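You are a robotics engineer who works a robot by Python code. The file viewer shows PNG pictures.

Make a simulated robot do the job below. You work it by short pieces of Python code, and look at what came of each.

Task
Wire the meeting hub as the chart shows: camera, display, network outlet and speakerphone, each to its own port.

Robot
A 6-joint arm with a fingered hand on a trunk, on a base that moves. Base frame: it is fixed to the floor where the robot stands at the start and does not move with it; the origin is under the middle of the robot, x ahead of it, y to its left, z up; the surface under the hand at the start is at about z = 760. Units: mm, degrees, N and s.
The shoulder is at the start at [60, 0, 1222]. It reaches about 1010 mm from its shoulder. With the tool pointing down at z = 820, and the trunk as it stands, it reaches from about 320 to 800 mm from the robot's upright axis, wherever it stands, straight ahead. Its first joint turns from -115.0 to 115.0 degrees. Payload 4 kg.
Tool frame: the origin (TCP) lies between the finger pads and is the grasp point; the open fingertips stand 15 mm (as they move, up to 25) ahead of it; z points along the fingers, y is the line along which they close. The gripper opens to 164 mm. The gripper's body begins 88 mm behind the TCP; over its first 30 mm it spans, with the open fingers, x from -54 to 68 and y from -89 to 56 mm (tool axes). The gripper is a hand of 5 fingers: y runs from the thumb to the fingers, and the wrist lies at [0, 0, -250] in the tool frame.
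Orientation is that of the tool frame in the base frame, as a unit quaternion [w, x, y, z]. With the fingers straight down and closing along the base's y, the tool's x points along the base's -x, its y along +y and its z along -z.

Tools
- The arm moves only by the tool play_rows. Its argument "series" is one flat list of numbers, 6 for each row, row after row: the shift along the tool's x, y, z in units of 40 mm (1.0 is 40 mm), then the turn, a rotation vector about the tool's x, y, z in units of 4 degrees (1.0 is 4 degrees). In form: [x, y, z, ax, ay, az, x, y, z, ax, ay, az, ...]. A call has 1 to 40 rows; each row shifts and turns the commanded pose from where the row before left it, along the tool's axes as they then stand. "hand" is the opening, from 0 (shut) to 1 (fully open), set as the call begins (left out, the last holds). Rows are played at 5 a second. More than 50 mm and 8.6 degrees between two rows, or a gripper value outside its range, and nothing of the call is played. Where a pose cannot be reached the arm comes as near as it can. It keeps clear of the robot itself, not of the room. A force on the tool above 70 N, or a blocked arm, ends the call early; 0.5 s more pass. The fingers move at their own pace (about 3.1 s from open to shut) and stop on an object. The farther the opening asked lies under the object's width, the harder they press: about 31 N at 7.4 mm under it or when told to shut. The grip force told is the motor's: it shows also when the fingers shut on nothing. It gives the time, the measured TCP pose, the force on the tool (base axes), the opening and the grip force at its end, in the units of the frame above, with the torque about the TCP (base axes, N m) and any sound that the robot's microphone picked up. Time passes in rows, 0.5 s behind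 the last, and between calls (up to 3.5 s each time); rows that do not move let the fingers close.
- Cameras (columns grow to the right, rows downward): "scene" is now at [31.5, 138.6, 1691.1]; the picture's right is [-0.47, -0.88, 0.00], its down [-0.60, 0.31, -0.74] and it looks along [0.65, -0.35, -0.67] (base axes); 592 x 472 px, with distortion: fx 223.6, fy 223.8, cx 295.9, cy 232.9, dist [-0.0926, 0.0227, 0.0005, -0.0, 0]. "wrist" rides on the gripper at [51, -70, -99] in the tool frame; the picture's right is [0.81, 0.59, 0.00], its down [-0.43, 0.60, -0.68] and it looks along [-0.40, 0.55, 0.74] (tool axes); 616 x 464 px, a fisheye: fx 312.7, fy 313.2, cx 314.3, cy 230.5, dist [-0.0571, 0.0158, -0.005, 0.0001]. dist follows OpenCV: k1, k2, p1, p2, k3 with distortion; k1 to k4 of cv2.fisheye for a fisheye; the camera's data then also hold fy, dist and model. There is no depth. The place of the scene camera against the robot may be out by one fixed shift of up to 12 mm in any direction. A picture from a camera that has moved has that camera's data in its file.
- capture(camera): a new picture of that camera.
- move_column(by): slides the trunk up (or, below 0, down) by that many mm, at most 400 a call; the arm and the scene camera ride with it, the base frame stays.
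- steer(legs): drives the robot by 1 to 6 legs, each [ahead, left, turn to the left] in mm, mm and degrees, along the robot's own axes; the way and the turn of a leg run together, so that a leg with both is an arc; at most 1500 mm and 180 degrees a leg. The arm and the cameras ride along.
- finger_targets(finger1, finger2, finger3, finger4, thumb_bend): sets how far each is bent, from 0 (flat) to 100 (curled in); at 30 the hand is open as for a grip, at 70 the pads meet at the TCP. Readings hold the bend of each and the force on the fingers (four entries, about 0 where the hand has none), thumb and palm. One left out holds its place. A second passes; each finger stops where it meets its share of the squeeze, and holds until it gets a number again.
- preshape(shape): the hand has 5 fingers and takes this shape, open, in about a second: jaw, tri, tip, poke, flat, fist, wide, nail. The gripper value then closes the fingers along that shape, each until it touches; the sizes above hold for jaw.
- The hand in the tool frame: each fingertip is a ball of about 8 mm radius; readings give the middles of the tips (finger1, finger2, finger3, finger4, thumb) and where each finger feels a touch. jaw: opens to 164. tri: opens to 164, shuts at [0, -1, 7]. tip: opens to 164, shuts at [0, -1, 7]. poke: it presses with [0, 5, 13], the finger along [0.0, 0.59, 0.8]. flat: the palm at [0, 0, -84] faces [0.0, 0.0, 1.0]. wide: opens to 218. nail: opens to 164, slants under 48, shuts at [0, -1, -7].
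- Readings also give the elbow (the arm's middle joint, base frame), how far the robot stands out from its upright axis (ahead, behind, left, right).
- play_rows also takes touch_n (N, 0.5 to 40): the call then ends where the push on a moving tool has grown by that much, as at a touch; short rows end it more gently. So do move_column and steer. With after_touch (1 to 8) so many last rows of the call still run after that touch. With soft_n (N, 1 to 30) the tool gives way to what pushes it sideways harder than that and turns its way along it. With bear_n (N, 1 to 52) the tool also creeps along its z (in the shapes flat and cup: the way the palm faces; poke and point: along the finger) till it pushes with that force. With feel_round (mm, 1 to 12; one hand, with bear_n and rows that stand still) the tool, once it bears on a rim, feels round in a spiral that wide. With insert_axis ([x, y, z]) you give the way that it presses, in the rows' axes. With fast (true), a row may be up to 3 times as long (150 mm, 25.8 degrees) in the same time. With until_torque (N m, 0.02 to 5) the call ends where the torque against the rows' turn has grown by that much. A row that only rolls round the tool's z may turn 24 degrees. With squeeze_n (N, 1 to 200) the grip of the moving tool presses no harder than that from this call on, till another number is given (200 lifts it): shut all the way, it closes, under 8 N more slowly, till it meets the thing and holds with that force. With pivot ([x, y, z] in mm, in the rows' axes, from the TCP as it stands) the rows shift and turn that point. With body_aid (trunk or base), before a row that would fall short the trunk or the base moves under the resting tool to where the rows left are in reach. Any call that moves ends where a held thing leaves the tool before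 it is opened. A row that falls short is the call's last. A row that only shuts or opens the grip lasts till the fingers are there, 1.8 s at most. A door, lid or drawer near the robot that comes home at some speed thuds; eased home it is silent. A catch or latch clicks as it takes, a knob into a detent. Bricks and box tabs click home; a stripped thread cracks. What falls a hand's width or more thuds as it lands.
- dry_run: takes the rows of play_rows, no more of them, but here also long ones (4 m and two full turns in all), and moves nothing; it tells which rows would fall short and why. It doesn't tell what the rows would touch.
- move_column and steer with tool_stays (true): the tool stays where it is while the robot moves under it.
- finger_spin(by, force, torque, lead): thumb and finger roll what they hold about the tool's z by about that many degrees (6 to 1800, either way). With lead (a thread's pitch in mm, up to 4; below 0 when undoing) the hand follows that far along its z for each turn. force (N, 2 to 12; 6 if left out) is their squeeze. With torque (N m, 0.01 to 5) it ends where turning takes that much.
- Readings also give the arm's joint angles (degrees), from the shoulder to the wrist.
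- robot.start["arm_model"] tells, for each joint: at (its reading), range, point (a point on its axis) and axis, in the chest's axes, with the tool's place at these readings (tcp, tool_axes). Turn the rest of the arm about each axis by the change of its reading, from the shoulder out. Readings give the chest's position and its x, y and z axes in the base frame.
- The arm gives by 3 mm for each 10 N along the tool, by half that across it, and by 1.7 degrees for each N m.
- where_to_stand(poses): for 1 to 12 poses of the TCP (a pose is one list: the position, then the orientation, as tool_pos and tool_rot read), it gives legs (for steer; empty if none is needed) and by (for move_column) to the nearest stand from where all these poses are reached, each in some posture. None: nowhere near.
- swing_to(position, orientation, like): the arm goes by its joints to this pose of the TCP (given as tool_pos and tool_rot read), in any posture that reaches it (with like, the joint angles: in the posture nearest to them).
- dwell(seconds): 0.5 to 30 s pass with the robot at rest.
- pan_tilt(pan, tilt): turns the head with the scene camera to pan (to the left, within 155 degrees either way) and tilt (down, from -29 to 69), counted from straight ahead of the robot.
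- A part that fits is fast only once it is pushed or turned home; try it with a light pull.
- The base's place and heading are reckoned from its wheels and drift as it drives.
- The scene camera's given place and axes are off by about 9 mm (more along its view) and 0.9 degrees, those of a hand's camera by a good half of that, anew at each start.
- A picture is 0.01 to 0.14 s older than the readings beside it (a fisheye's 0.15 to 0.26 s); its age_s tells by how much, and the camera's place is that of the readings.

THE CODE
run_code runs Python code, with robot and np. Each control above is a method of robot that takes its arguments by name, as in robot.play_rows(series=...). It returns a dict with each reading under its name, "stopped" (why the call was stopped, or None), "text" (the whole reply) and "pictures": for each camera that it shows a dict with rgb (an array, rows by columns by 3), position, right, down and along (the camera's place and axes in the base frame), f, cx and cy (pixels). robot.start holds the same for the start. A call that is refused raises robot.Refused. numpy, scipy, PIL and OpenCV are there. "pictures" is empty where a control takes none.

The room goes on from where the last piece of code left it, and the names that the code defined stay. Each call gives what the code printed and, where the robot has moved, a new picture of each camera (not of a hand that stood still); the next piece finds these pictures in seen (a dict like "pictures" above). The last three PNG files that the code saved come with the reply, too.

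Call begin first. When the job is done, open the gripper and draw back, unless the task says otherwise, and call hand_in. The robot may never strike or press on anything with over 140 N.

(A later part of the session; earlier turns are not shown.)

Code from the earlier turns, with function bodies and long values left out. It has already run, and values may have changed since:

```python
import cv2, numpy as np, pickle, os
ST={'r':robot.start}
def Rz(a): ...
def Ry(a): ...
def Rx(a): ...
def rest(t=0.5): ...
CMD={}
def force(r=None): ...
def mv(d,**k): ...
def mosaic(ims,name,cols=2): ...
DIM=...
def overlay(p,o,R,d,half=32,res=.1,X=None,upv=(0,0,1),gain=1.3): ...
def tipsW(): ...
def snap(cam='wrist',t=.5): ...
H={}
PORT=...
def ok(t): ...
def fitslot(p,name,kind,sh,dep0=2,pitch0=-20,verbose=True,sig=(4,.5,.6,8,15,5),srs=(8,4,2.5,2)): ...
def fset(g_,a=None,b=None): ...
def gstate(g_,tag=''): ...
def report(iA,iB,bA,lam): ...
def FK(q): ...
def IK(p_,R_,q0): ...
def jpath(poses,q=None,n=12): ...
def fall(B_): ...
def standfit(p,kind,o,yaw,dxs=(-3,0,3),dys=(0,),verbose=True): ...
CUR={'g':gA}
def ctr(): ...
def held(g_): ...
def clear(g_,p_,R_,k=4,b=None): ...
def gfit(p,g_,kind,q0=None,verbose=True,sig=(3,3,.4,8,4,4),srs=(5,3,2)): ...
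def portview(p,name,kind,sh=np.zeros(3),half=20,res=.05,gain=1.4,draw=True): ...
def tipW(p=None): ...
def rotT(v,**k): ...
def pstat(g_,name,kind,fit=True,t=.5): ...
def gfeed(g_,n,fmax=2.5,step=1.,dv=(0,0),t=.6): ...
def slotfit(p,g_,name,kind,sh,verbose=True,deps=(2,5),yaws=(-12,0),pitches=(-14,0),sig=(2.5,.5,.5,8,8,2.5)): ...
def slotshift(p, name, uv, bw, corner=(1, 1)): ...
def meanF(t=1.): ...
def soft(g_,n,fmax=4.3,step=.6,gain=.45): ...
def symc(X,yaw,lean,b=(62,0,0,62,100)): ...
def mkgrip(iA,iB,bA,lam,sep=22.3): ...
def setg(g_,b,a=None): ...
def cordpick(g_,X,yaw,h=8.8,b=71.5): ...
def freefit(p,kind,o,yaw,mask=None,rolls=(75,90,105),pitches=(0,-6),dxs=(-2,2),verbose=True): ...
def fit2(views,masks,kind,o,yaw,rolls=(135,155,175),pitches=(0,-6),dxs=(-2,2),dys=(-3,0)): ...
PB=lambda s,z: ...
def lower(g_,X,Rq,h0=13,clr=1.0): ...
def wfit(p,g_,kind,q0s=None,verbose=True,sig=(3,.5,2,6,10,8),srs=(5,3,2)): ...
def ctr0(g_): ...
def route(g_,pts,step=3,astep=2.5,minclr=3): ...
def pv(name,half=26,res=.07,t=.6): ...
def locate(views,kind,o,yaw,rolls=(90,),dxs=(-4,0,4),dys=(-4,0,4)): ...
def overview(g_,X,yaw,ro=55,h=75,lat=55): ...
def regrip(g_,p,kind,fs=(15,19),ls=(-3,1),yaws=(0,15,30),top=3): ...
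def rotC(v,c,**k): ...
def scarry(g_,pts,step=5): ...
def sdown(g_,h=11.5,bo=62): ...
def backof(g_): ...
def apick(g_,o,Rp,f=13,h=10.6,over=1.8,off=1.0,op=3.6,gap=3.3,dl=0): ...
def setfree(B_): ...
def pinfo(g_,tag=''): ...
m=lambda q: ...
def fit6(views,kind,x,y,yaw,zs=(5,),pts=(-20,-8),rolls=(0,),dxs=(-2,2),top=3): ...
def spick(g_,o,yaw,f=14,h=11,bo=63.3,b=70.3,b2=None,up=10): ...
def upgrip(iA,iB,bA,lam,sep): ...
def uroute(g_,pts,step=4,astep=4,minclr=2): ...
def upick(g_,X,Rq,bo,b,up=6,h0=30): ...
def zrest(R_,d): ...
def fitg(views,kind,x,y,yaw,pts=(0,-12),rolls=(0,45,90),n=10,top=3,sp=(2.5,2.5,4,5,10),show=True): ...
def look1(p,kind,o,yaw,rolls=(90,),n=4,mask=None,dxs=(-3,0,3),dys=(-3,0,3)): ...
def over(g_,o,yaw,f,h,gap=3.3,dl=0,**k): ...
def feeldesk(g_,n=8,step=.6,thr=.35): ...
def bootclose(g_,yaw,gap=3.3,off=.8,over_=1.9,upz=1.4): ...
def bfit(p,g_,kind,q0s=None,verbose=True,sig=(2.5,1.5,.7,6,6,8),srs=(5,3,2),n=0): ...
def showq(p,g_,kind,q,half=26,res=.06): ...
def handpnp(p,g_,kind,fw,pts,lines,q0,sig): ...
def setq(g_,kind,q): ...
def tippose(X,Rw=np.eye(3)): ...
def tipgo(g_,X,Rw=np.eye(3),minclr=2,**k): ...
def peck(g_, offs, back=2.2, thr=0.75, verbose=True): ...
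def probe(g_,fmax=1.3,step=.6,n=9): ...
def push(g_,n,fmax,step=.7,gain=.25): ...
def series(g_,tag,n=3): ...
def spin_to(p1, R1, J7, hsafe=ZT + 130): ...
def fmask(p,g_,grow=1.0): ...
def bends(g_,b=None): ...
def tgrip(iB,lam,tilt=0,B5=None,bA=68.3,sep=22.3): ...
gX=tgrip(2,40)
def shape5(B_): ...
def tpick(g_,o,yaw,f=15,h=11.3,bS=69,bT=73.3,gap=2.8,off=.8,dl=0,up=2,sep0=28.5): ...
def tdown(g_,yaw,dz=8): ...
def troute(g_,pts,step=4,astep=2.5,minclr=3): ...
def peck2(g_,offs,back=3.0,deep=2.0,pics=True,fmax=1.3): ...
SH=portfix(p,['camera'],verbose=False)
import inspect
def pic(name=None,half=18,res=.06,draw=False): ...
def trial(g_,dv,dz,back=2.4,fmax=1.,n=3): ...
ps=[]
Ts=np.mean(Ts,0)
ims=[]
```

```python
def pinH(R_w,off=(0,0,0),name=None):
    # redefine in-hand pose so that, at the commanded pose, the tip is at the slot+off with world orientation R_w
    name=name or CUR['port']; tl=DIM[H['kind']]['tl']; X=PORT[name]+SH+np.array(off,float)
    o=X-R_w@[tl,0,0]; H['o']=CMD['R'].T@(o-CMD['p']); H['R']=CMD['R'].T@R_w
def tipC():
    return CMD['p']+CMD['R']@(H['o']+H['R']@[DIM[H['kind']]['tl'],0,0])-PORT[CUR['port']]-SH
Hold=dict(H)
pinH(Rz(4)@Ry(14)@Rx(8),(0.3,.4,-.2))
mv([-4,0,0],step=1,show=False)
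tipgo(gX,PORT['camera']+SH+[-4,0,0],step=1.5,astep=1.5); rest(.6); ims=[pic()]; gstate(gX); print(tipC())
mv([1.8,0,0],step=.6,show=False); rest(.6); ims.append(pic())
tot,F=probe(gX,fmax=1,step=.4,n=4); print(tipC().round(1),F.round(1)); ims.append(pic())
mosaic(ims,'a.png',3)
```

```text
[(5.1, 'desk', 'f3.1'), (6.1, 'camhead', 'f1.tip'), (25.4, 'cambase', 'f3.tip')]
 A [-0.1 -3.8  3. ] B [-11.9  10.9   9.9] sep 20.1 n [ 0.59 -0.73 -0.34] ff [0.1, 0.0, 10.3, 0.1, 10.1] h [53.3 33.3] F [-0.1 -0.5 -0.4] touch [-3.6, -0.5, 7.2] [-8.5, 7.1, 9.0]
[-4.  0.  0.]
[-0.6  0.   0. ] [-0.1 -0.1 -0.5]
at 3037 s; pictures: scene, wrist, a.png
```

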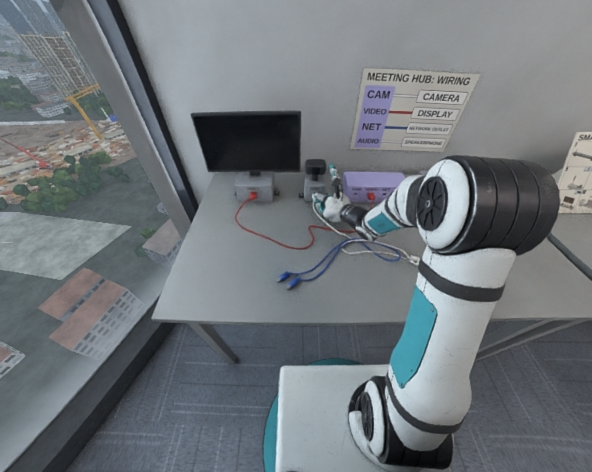

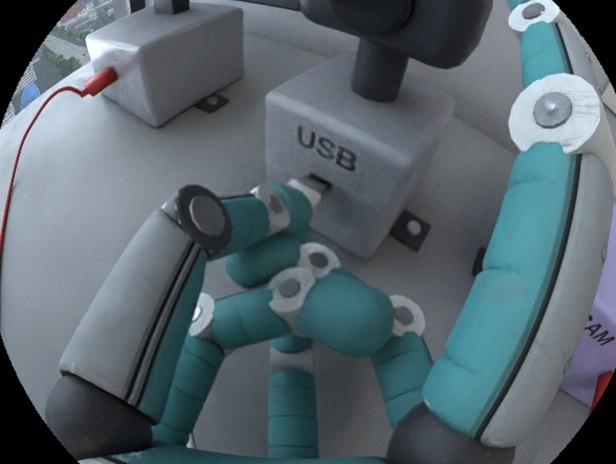

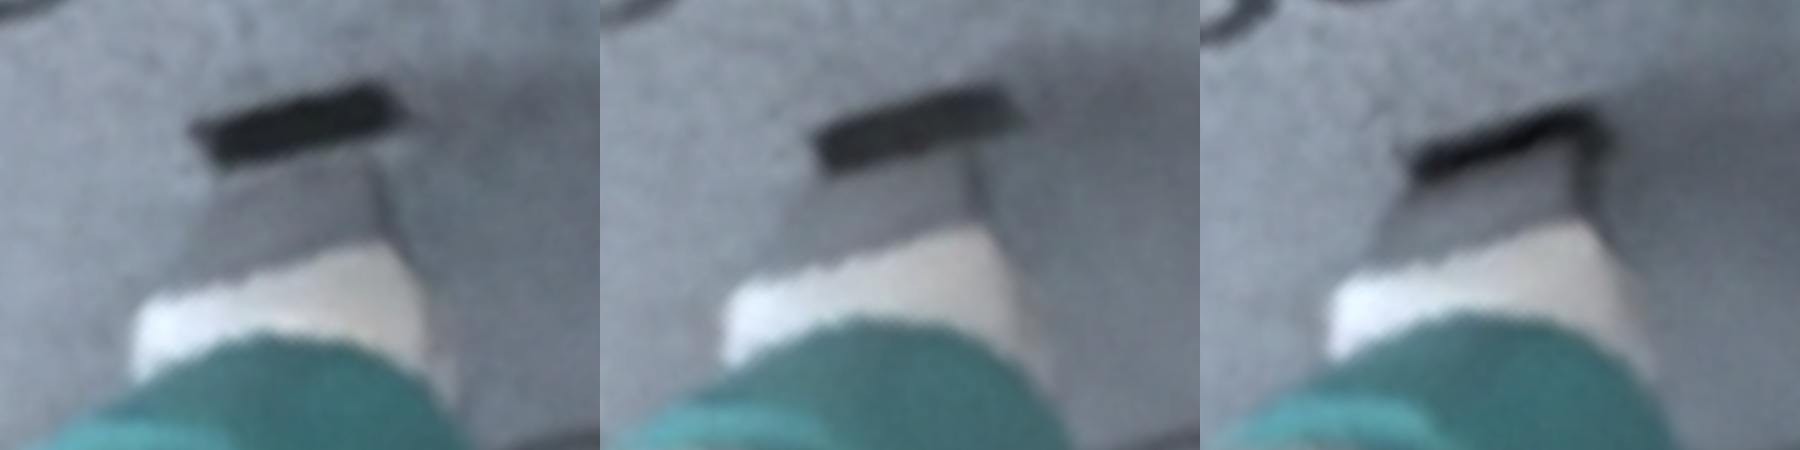

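```python
ims=[]
for k in range(3):
    tot,F=probe(gX,fmax=1.2,step=.4,n=3); print(tipC().round(1),F.round(1)); ims.append(pic())
    if -F[0]>1.2: break
mosaic(ims,'a.png',3); gstate(gX)
```

```text
[0.6 0.  0. ] [-1.2 -0.2  0.3]
 A [-0.1 -3.8  3. ] B [-12.2  12.4   9.4] sep 21.2 n [ 0.57 -0.76 -0.3 ] ff [0.0, 0.0, 10.4, 0.1, 10.8] h [54.1 33. ] F [-1.2 -0.2  0.3] touch [-3.9, 0.6, 8.7] [-8.9, 8.3, 8.8]
at 3039 s; pictures: scene, wrist, a.png
```

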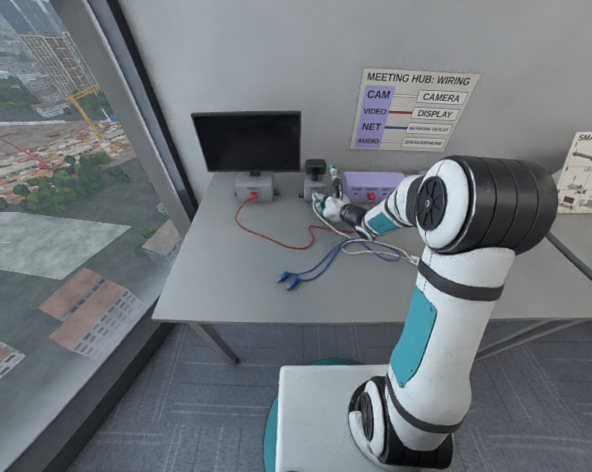

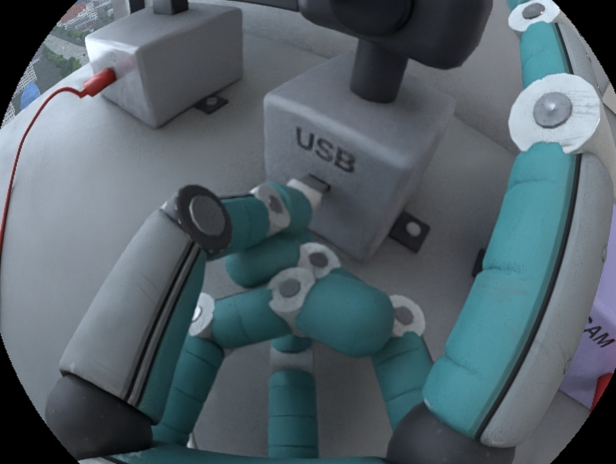

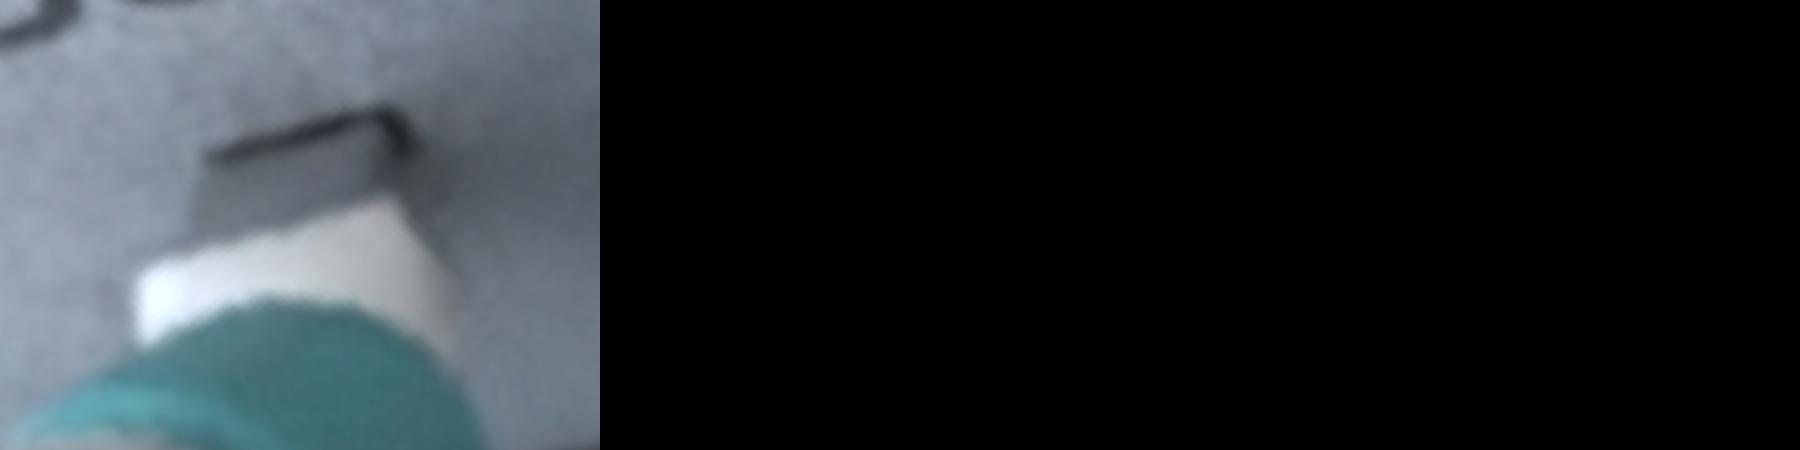

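```python
ims=[pic()]
mv([-1.2,0,0],step=.6,show=False); mv([0,-.9,.7],step=.6,show=False); rest(.6); ims.append(pic())
for k in range(4):
    tot,F=probe(gX,fmax=1.5,step=.4,n=3); print(tipC().round(1),F.round(1)); ims.append(pic())
    if -F[0]>1.5: break
mosaic(ims,'a.png',3); gstate(gX)
```

```text
[ 0.6 -0.9  0.7] [-1.4 -0.2  1. ]
[ 1.  -0.9  0.7] [-2.2 -0.5  0.6]
 A [-0.1 -3.8  3. ] B [-11.8  10.8   9.8] sep 19.9 n [ 0.59 -0.73 -0.34] ff [0.0, 0.1, 10.3, 0.0, 11.2] h [55.1 35.3] F [-2.2 -0.5  0.6] touch [-4.5, 1.1, 9.6] [-8.7, 7.9, 9.0]
at 3046 s; pictures: scene, wrist, a.png
```

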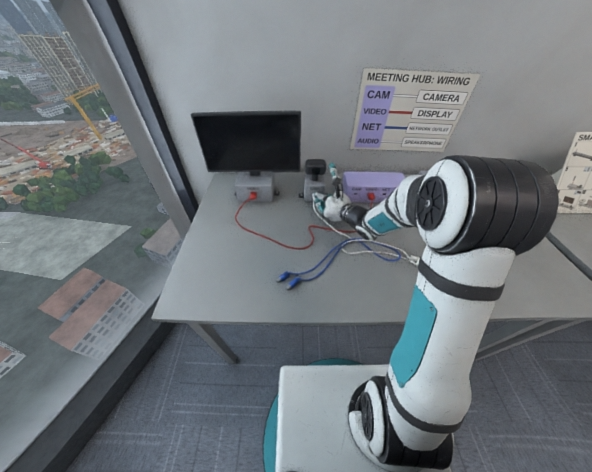

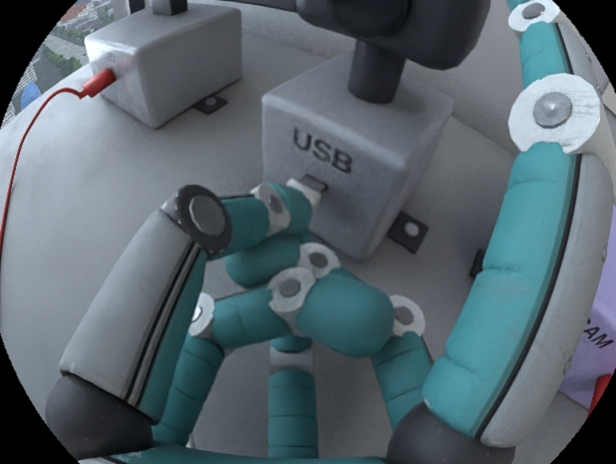

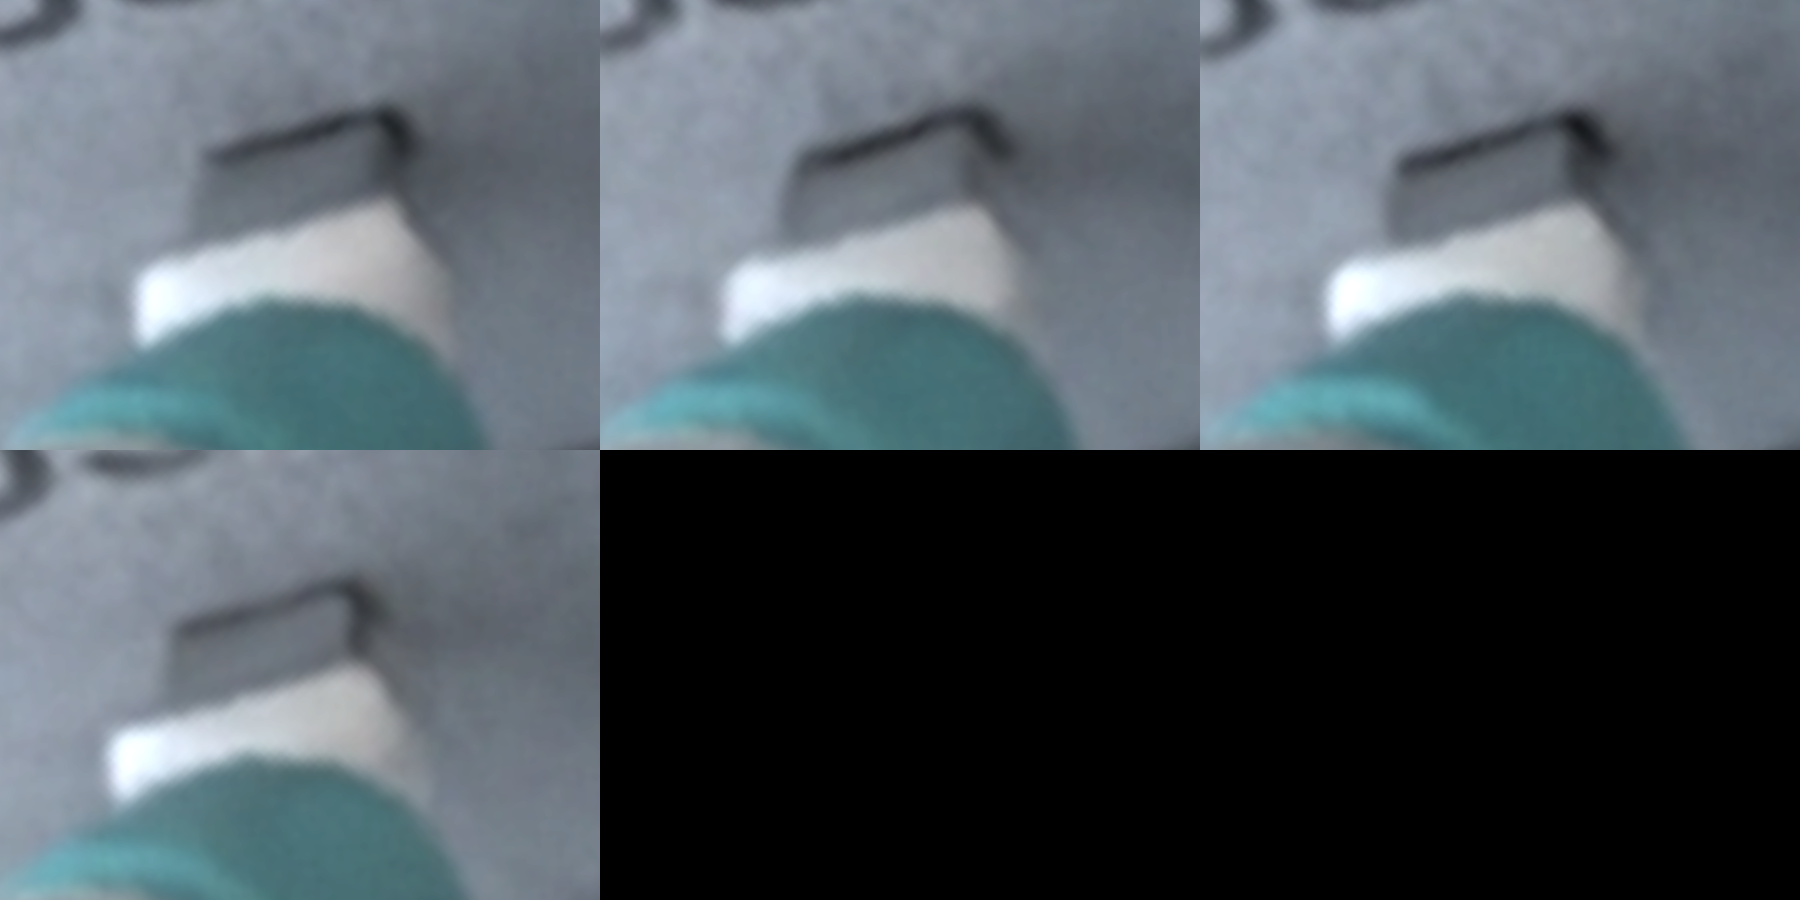

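```python
u0=CMD['p'][0]-tipC()[0]
ims=[]
for k in range(3):
    s=push(gX,2,5,step=.5,gain=.4); ims.append(pic()); print(tipC().round(1))
    if s or -force()[0]>5 or not held(gX): break
mosaic(ims,'a.png',3); gstate(gX)
```

```text
0 u 1.5 F [-2.2 -0.4  0.8] ff 11.2 10.4 c [-1.1  0.2 -5.2] sep 19.9
1 u 2.0 F [-2.8 -0.9  0.4] ff 10.6 10.6 c [-1.1  0.2 -5.2] sep 19.9
[ 2.  -0.9  1.2]
0 u 2.5 F [-2.4 -0.8 -0.2] ff 10.6 10.6 c [-1.1  0.2 -5.2] sep 19.9
1 u 3.0 F [-3.8 -0.5  0.5] ff 11.1 10.8 c [-1.6  0.6 -5.3] sep 20.7
[ 3.  -1.6  1.2]
0 u 3.5 F [-3.5 -1.1  0.5] ff 11.1 10.7 c [-1.6  0.6 -5.3] sep 20.7
1 u 4.0 F [-3.7 -0.6  0. ] ff 10.6 10.6 c [-1.6  0.6 -5.3] sep 20.7
[ 4.  -2.   1.4]
 A [-0.1 -3.8  3. ] B [-13.2  10.6   9.9] sep 20.7 n [ 0.63 -0.7  -0.33] ff [0.0, 0.0, 10.6, 0.0, 10.6] h [54.8 34.2] F [-3.7 -0.6  0. ] touch [-3.6, 0.1, 8.4] [-10.3, 7.1, 9.2]
at 3051 s; pictures: scene, wrist, a.png
```

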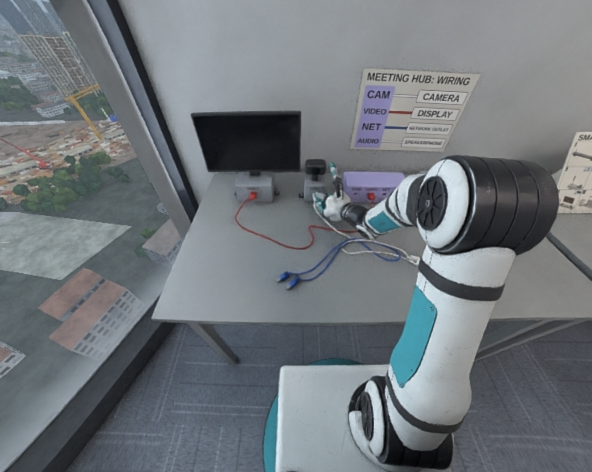

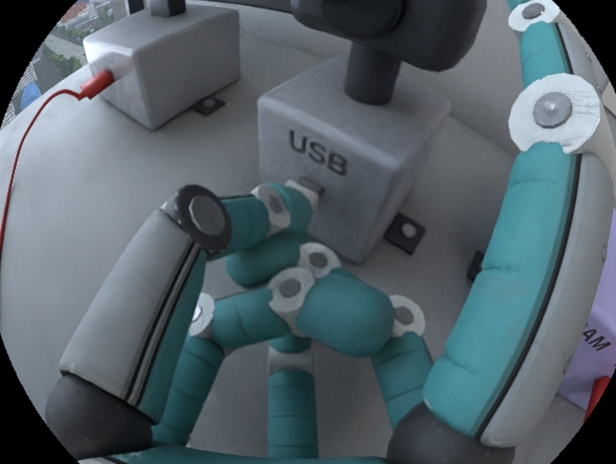

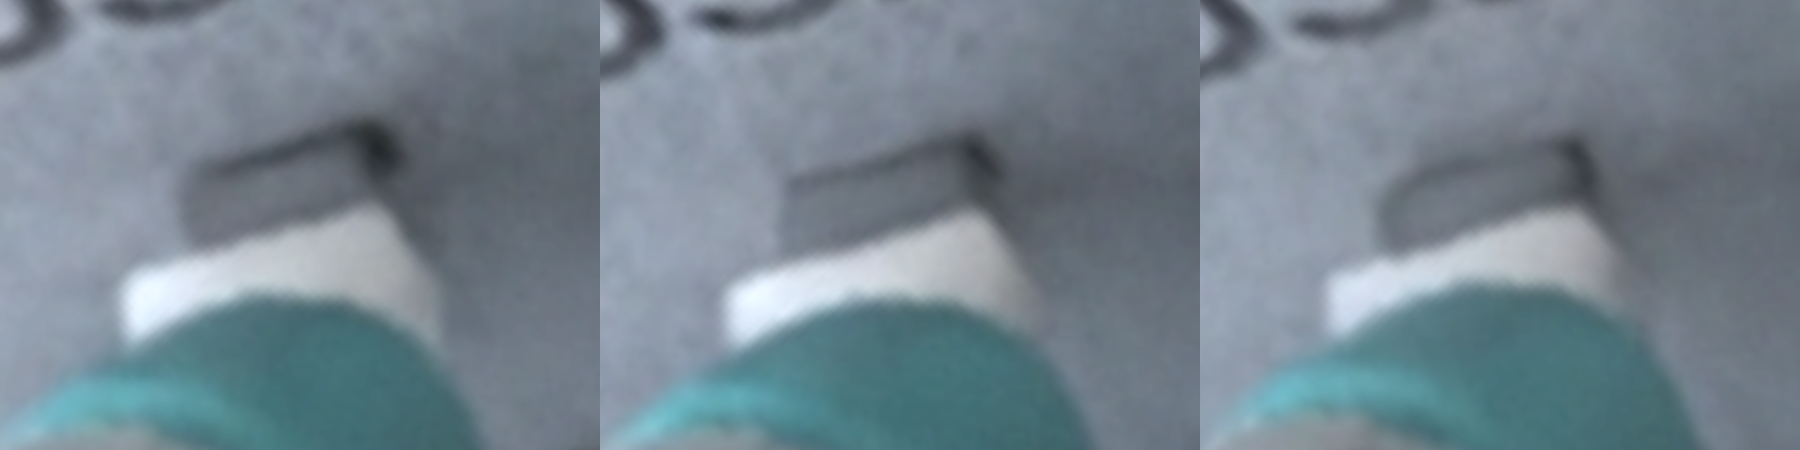

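```python
ims=[pic()]
def stp(d,t=.7,g_=None):
    g_=g_ or gX; r=mv(d,step=.6,show=False); s='snap' in r['text'] or 'click' in r['text']; F=meanF(t); r=ST['r']; s=s or 'snap' in r['text'] or 'click' in r['text']
    print(tipC().round(1),'F',F.round(1),'ff',r['finger forces'][g_['iA']],r['finger forces'][g_['iB']],'SNAP' if s else ''); return F,s
for k in range(5):
    F,s=stp([0,.8,0]); ims.append(pic())
    if F[1]>0.1 or not held(gX): break
mosaic(ims,'a.png',3); gstate(gX)
```

```text
[ 4.  -1.2  1.4] F [-3.6 -0.5 -0.2] ff 10.6 10.6 
[ 4.  -0.4  1.4] F [-2.9 -1.5 -0.7] ff 10.4 10.8 
[4.  0.4 1.4] F [-3.  -1.7  0.2] ff 10.8 10.8 
[4.  1.2 1.4] F [-2.9 -2.1  0.3] ff 10.8 10.8 
[4.  2.  1.4] F [-4.4 -2.1  0.4] ff 10.9 10.9 
 A [ 0.2 -3.2  2.2] B [-13.2  10.6   9.9] sep 20.7 n [ 0.65 -0.67 -0.37] ff [0.0, 0.1, 10.9, 0.0, 10.9] h [55.6 35.1] F [-4.4 -2.1  0.4] touch [-3.4, 0.2, 8.1] [-9.9, 6.8, 10.0]
at 3058 s; pictures: scene, wrist, a.png
```

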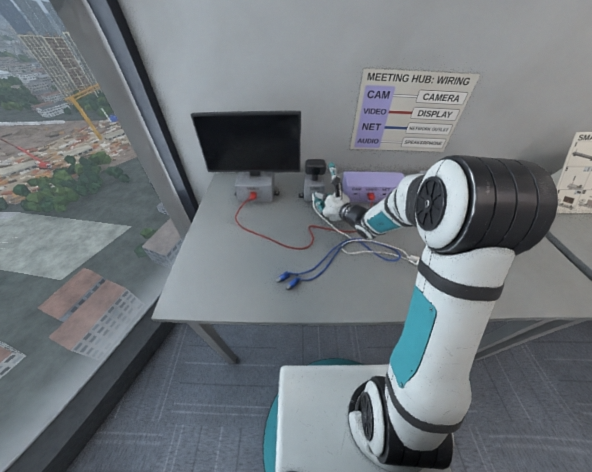

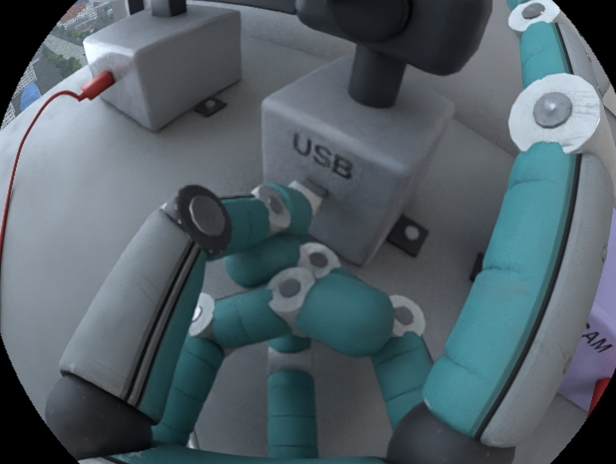

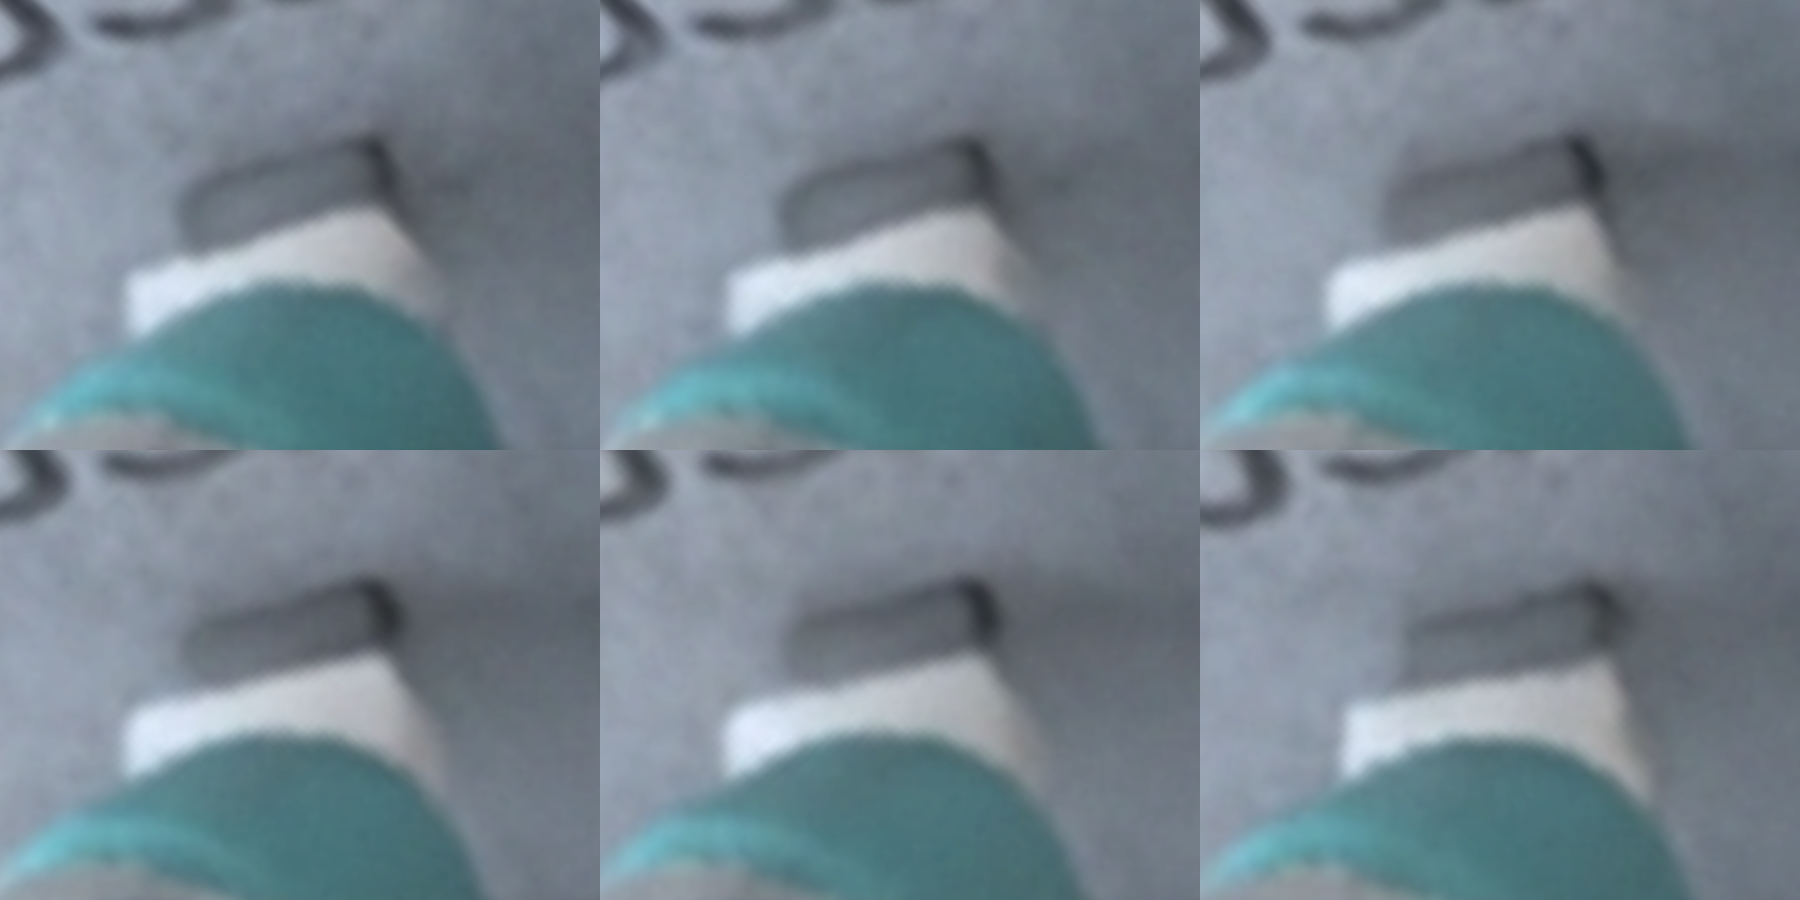

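```python
ims=[]
stp([0,-1.2,0])
for k in range(6):
    F,s=stp([.7,0,0]); ims.append(pic())
    if s or -F[0]>6.3 or not held(gX): break
mosaic(ims,'a.png',3); gstate(gX)
```

```text
[4.  0.8 1.4] F [-3.3 -1.5  0.1] ff 10.8 10.7 
[4.7 0.8 1.4] F [-4.6 -1.7 -0.2] ff 10.6 10.8 
[5.4 0.8 1.4] F [-5.4 -1.4 -0.3] ff 10.8 10.7 
[6.1 0.8 1.4] F [-6.9 -1.9  0.3] ff 11.2 10.8 
 A [-0.4 -2.9  1.7] B [-13.2  10.6   9.9] sep 20.3 n [ 0.63 -0.66 -0.4 ] ff [0.0, 0.1, 10.8, 0.0, 11.2] h [54.9 34.9] F [-6.9 -1.9  0.3] touch [-4.0, -0.5, 7.9] [-10.6, 6.5, 8.9]
at 3063 s; pictures: scene, wrist, a.png
```

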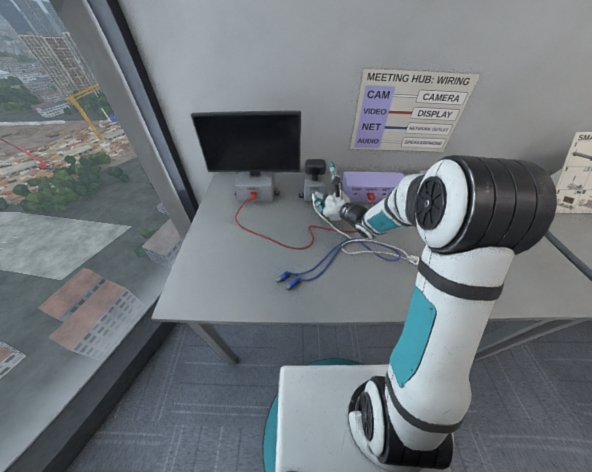

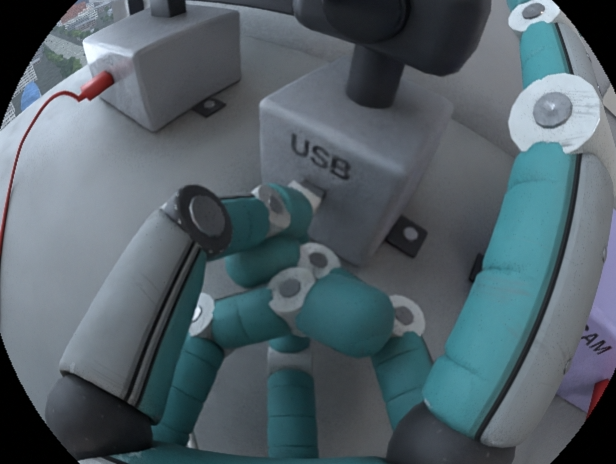

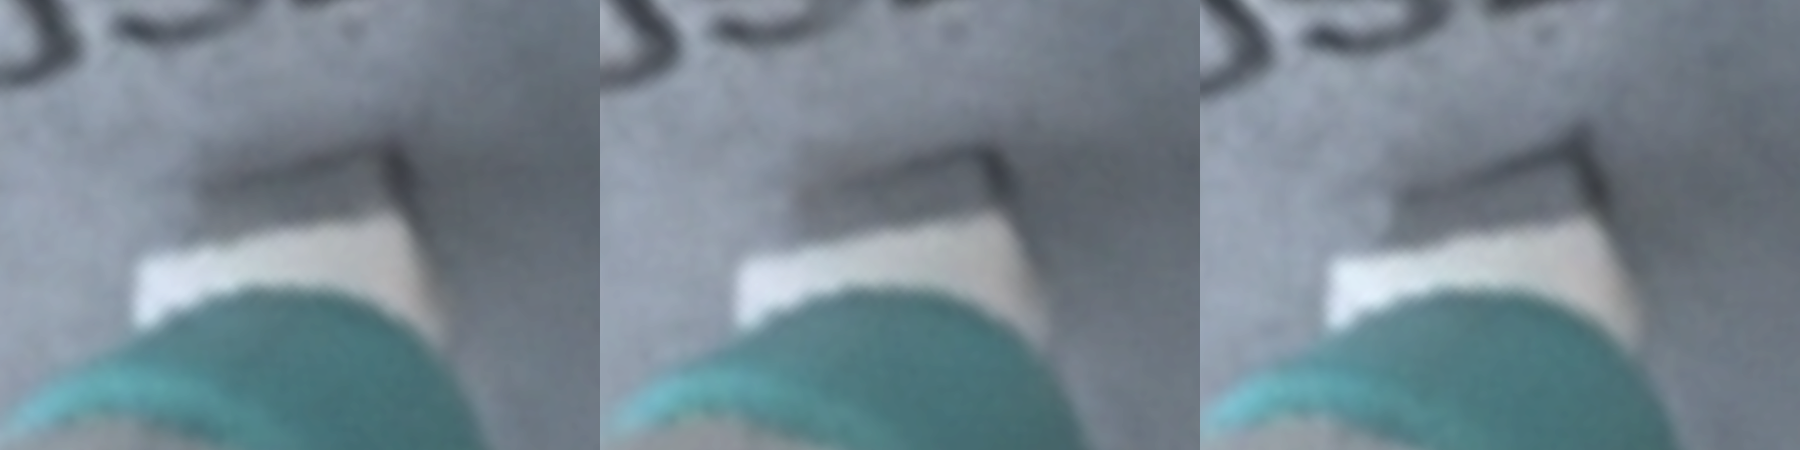

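```python
ims=[]
for k in range(6):
    F,s=stp([.6,-.25,0]); ims.append(pic())
    if s or -F[0]>9 or not held(gX): break
mosaic(ims,'a.png',3); gstate(gX)
```

```text
[6.7 0.6 1.4] F [-7.  -1.6  0.3] ff 11.2 10.9 
[7.3 0.3 1.4] F [-7.2 -1.8  0.6] ff 11.0 10.9 
[7.9 0.1 1.4] F [-7.4 -1.6  0.1] ff 10.8 10.9 
[ 8.5 -0.2  1.4] F [-7.7 -1.6  0.3] ff 10.6 10.8 
[ 9.1 -0.4  1.4] F [-8.6 -1.9  0. ] ff 10.8 10.9 
[ 9.7 -0.7  1.4] F [-8.  -1.9  0.2] ff 10.7 10.9 
 A [-0.4 -2.9  1.7] B [-14.    9.7  10.4] sep 20.5 n [ 0.66 -0.62 -0.42] ff [0.0, 0.0, 10.9, 0.0, 10.7] h [55.8 35.8] F [-8.  -1.9  0.2] touch [-3.8, 0.5, 8.0] [-11.2, 5.8, 9.0]
at 3071 s; pictures: scene, wrist, a.png
```

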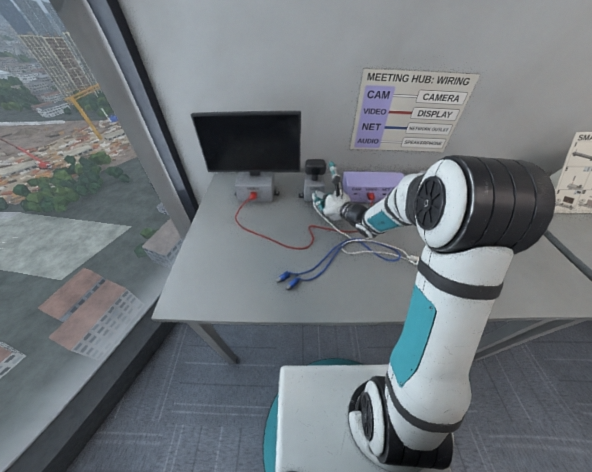

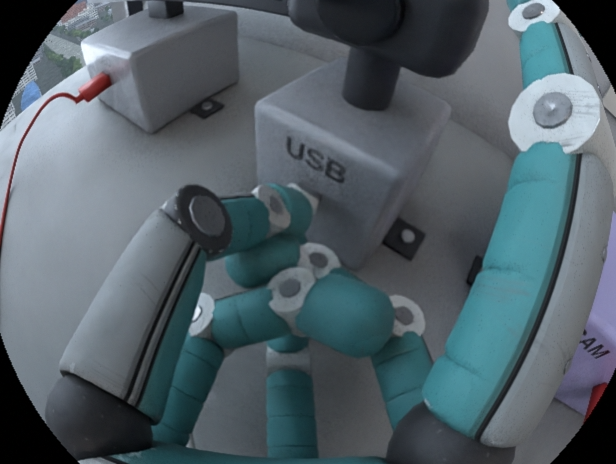

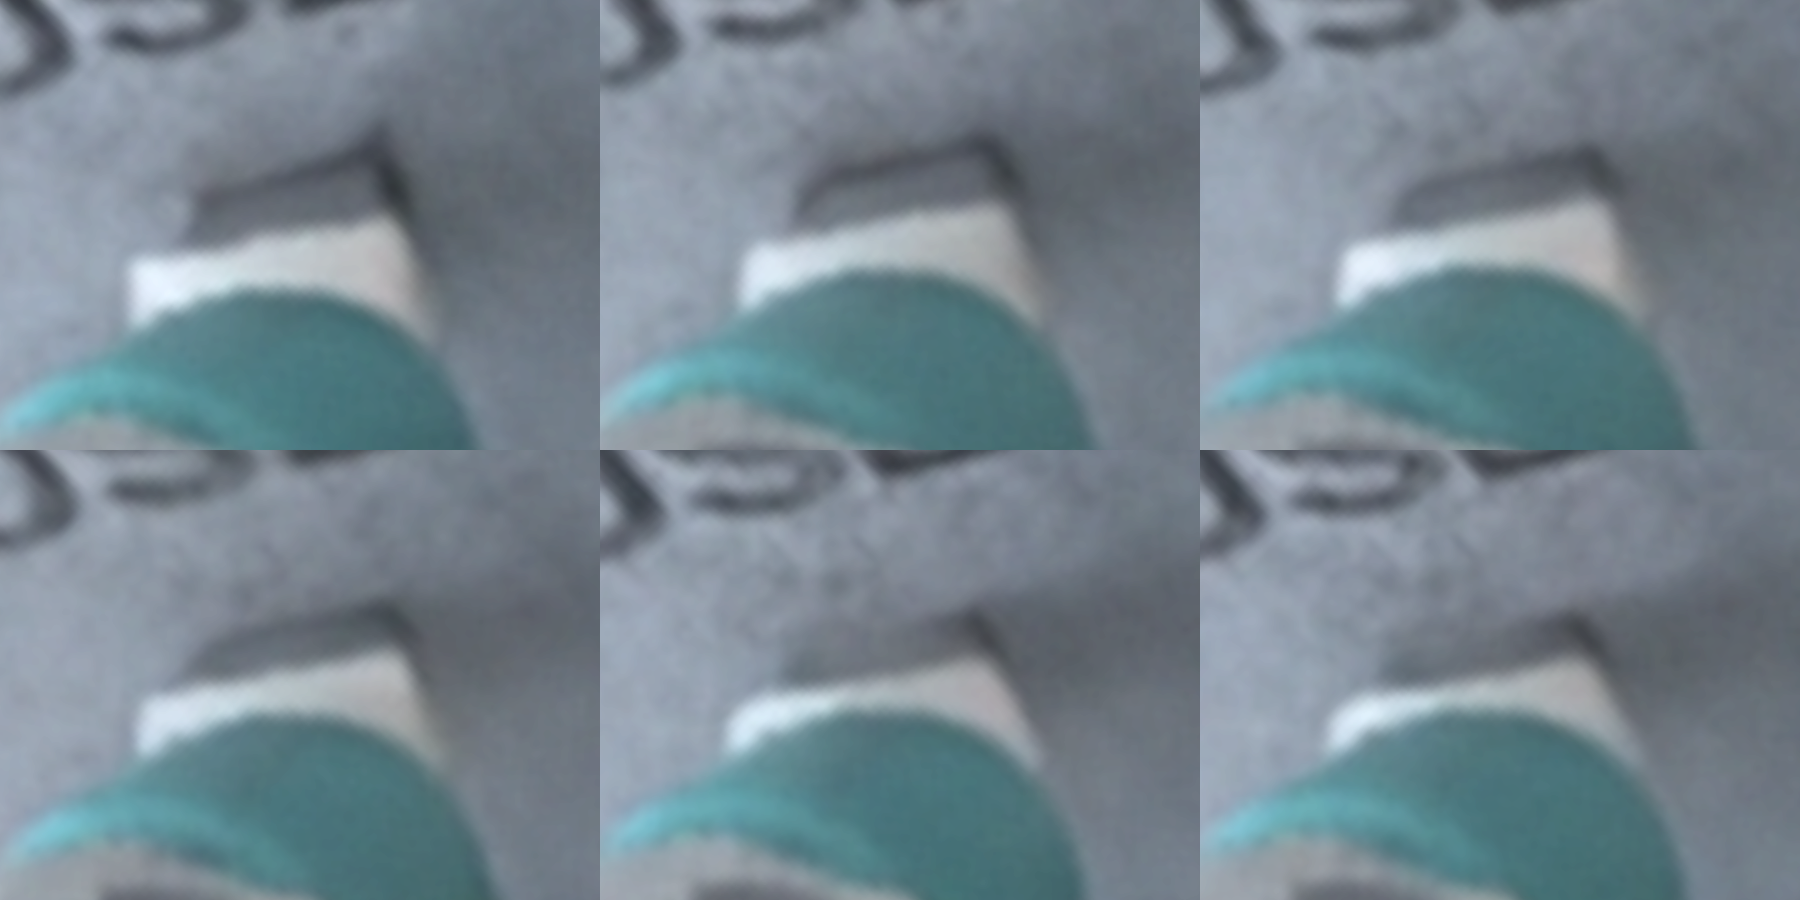

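```python
ims=[]
for k in range(2):
    r=mv([2.,0,0],step=2.1,show=False); print(r['text'][-300:]); print(force().round(1))
    s='snap' in r['text'] or 'click' in r['text']
    F,s2=stp([0,0,0]); ims.append(pic())
    if s or s2 or -F[0]>11 or not held(gX): break
mosaic(ims,'a.png',3); gstate(gX)
```

```text
0.0, -160.0]
trunk travel left (down, up): [-392.0, 598.0]
robot x, y, heading: [191.2, 157.0, -13.0]
stands out: [762.0, 336.0, 311.0, 308.0]
chest position: [190.8, 151.7, 864.1]
chest axes: [[0.9741, -0.2262, -0.0004], [0.2262, 0.9741, -0.0005], [0.0005, 0.0004, 1.0]]
head pan, tilt: [-0.1, 48.0]
[-10.6  -2.3   1.7]
[11.7 -0.7  1.4] F [-10.3  -2.8   0.5] ff 11.1 11.3 
0.0, -160.0]
trunk travel left (down, up): [-392.0, 598.0]
robot x, y, heading: [191.2, 157.0, -13.0]
stands out: [763.0, 336.0, 311.0, 308.0]
chest position: [190.8, 151.7, 864.1]
chest axes: [[0.9741, -0.2261, -0.0003], [0.2261, 0.9741, -0.0005], [0.0005, 0.0004, 1.0]]
head pan, tilt: [-0.1, 48.0]
[-10.5  -2.9   0.3]
[13.7 -0.7  1.4] F [-10.6  -3.    0.2] ff 11.2 11.7 
 A [-0.2 -2.7  2.5] B [-16.2   9.7  10. ] sep 21.6 n [ 0.74 -0.57 -0.35] ff [0.0, 0.1, 11.7, 0.1, 11.2] h [56.1 35. ] F [-10.6  -3.    0.2] touch [-5.2, -0.2, 7.9] [-12.2, 5.1, 9.1]
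at 3074 s; pictures: scene, wrist, a.png
```

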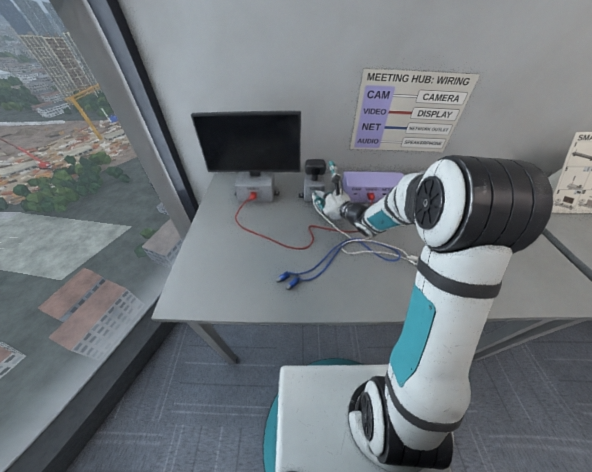

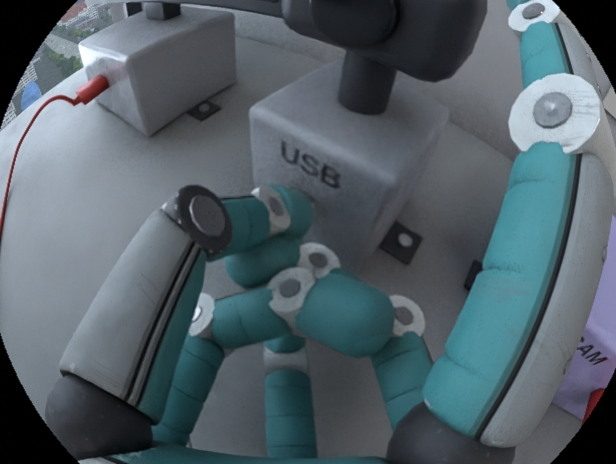

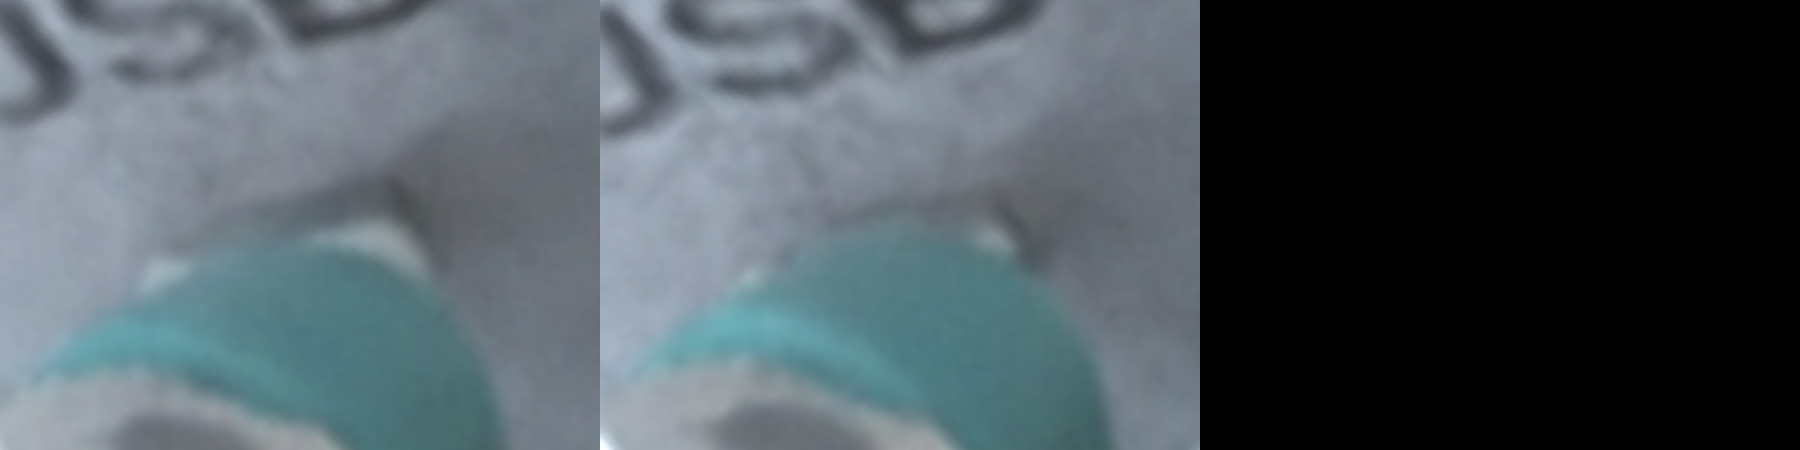

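```python
ims=[]
for k in range(2):
    r=mv([1.8,-.6,0],step=2.1,show=False); print(force().round(1))
    s='snap' in r['text'] or 'click' in r['text']
    if s: print(r['text'][:300])
    F,s2=stp([0,0,0]); ims.append(pic())
    if s or s2 or -F[0]>13 or not held(gX): break
mosaic(ims,'a.png',3); gstate(gX); print((tipsW()-PORT['camera']).round(1))
```

```text
[-11.6  -2.2   2.1]
[15.5 -1.3  1.4] F [-11.   -2.9   1.5] ff 12.2 11.4 
[-11.4  -1.8   1.3]
[17.3 -1.9  1.4] F [-10.8  -2.7   1.5] ff 12.5 11.5 
 A [-0.2 -2.7  2.5] B [-17.3   8.4  10.6] sep 21.9 n [ 0.78 -0.51 -0.37] ff [0.0, 0.0, 11.5, 0.1, 12.5] h [55.6 34.6] F [-10.8  -2.7   1.5] touch [-4.3, 0.4, 8.7] [-13.8, 4.6, 8.4]
[[ 25.8 -53.3 112.3]
 [-45.3 -12.3  17.8]
 [-18.5  -2.5  -8.7]
 [-46.5 -52.6  31.2]
 [-18.1  -8.8  12.3]]
at 3077 s; pictures: scene, wrist, a.png
```

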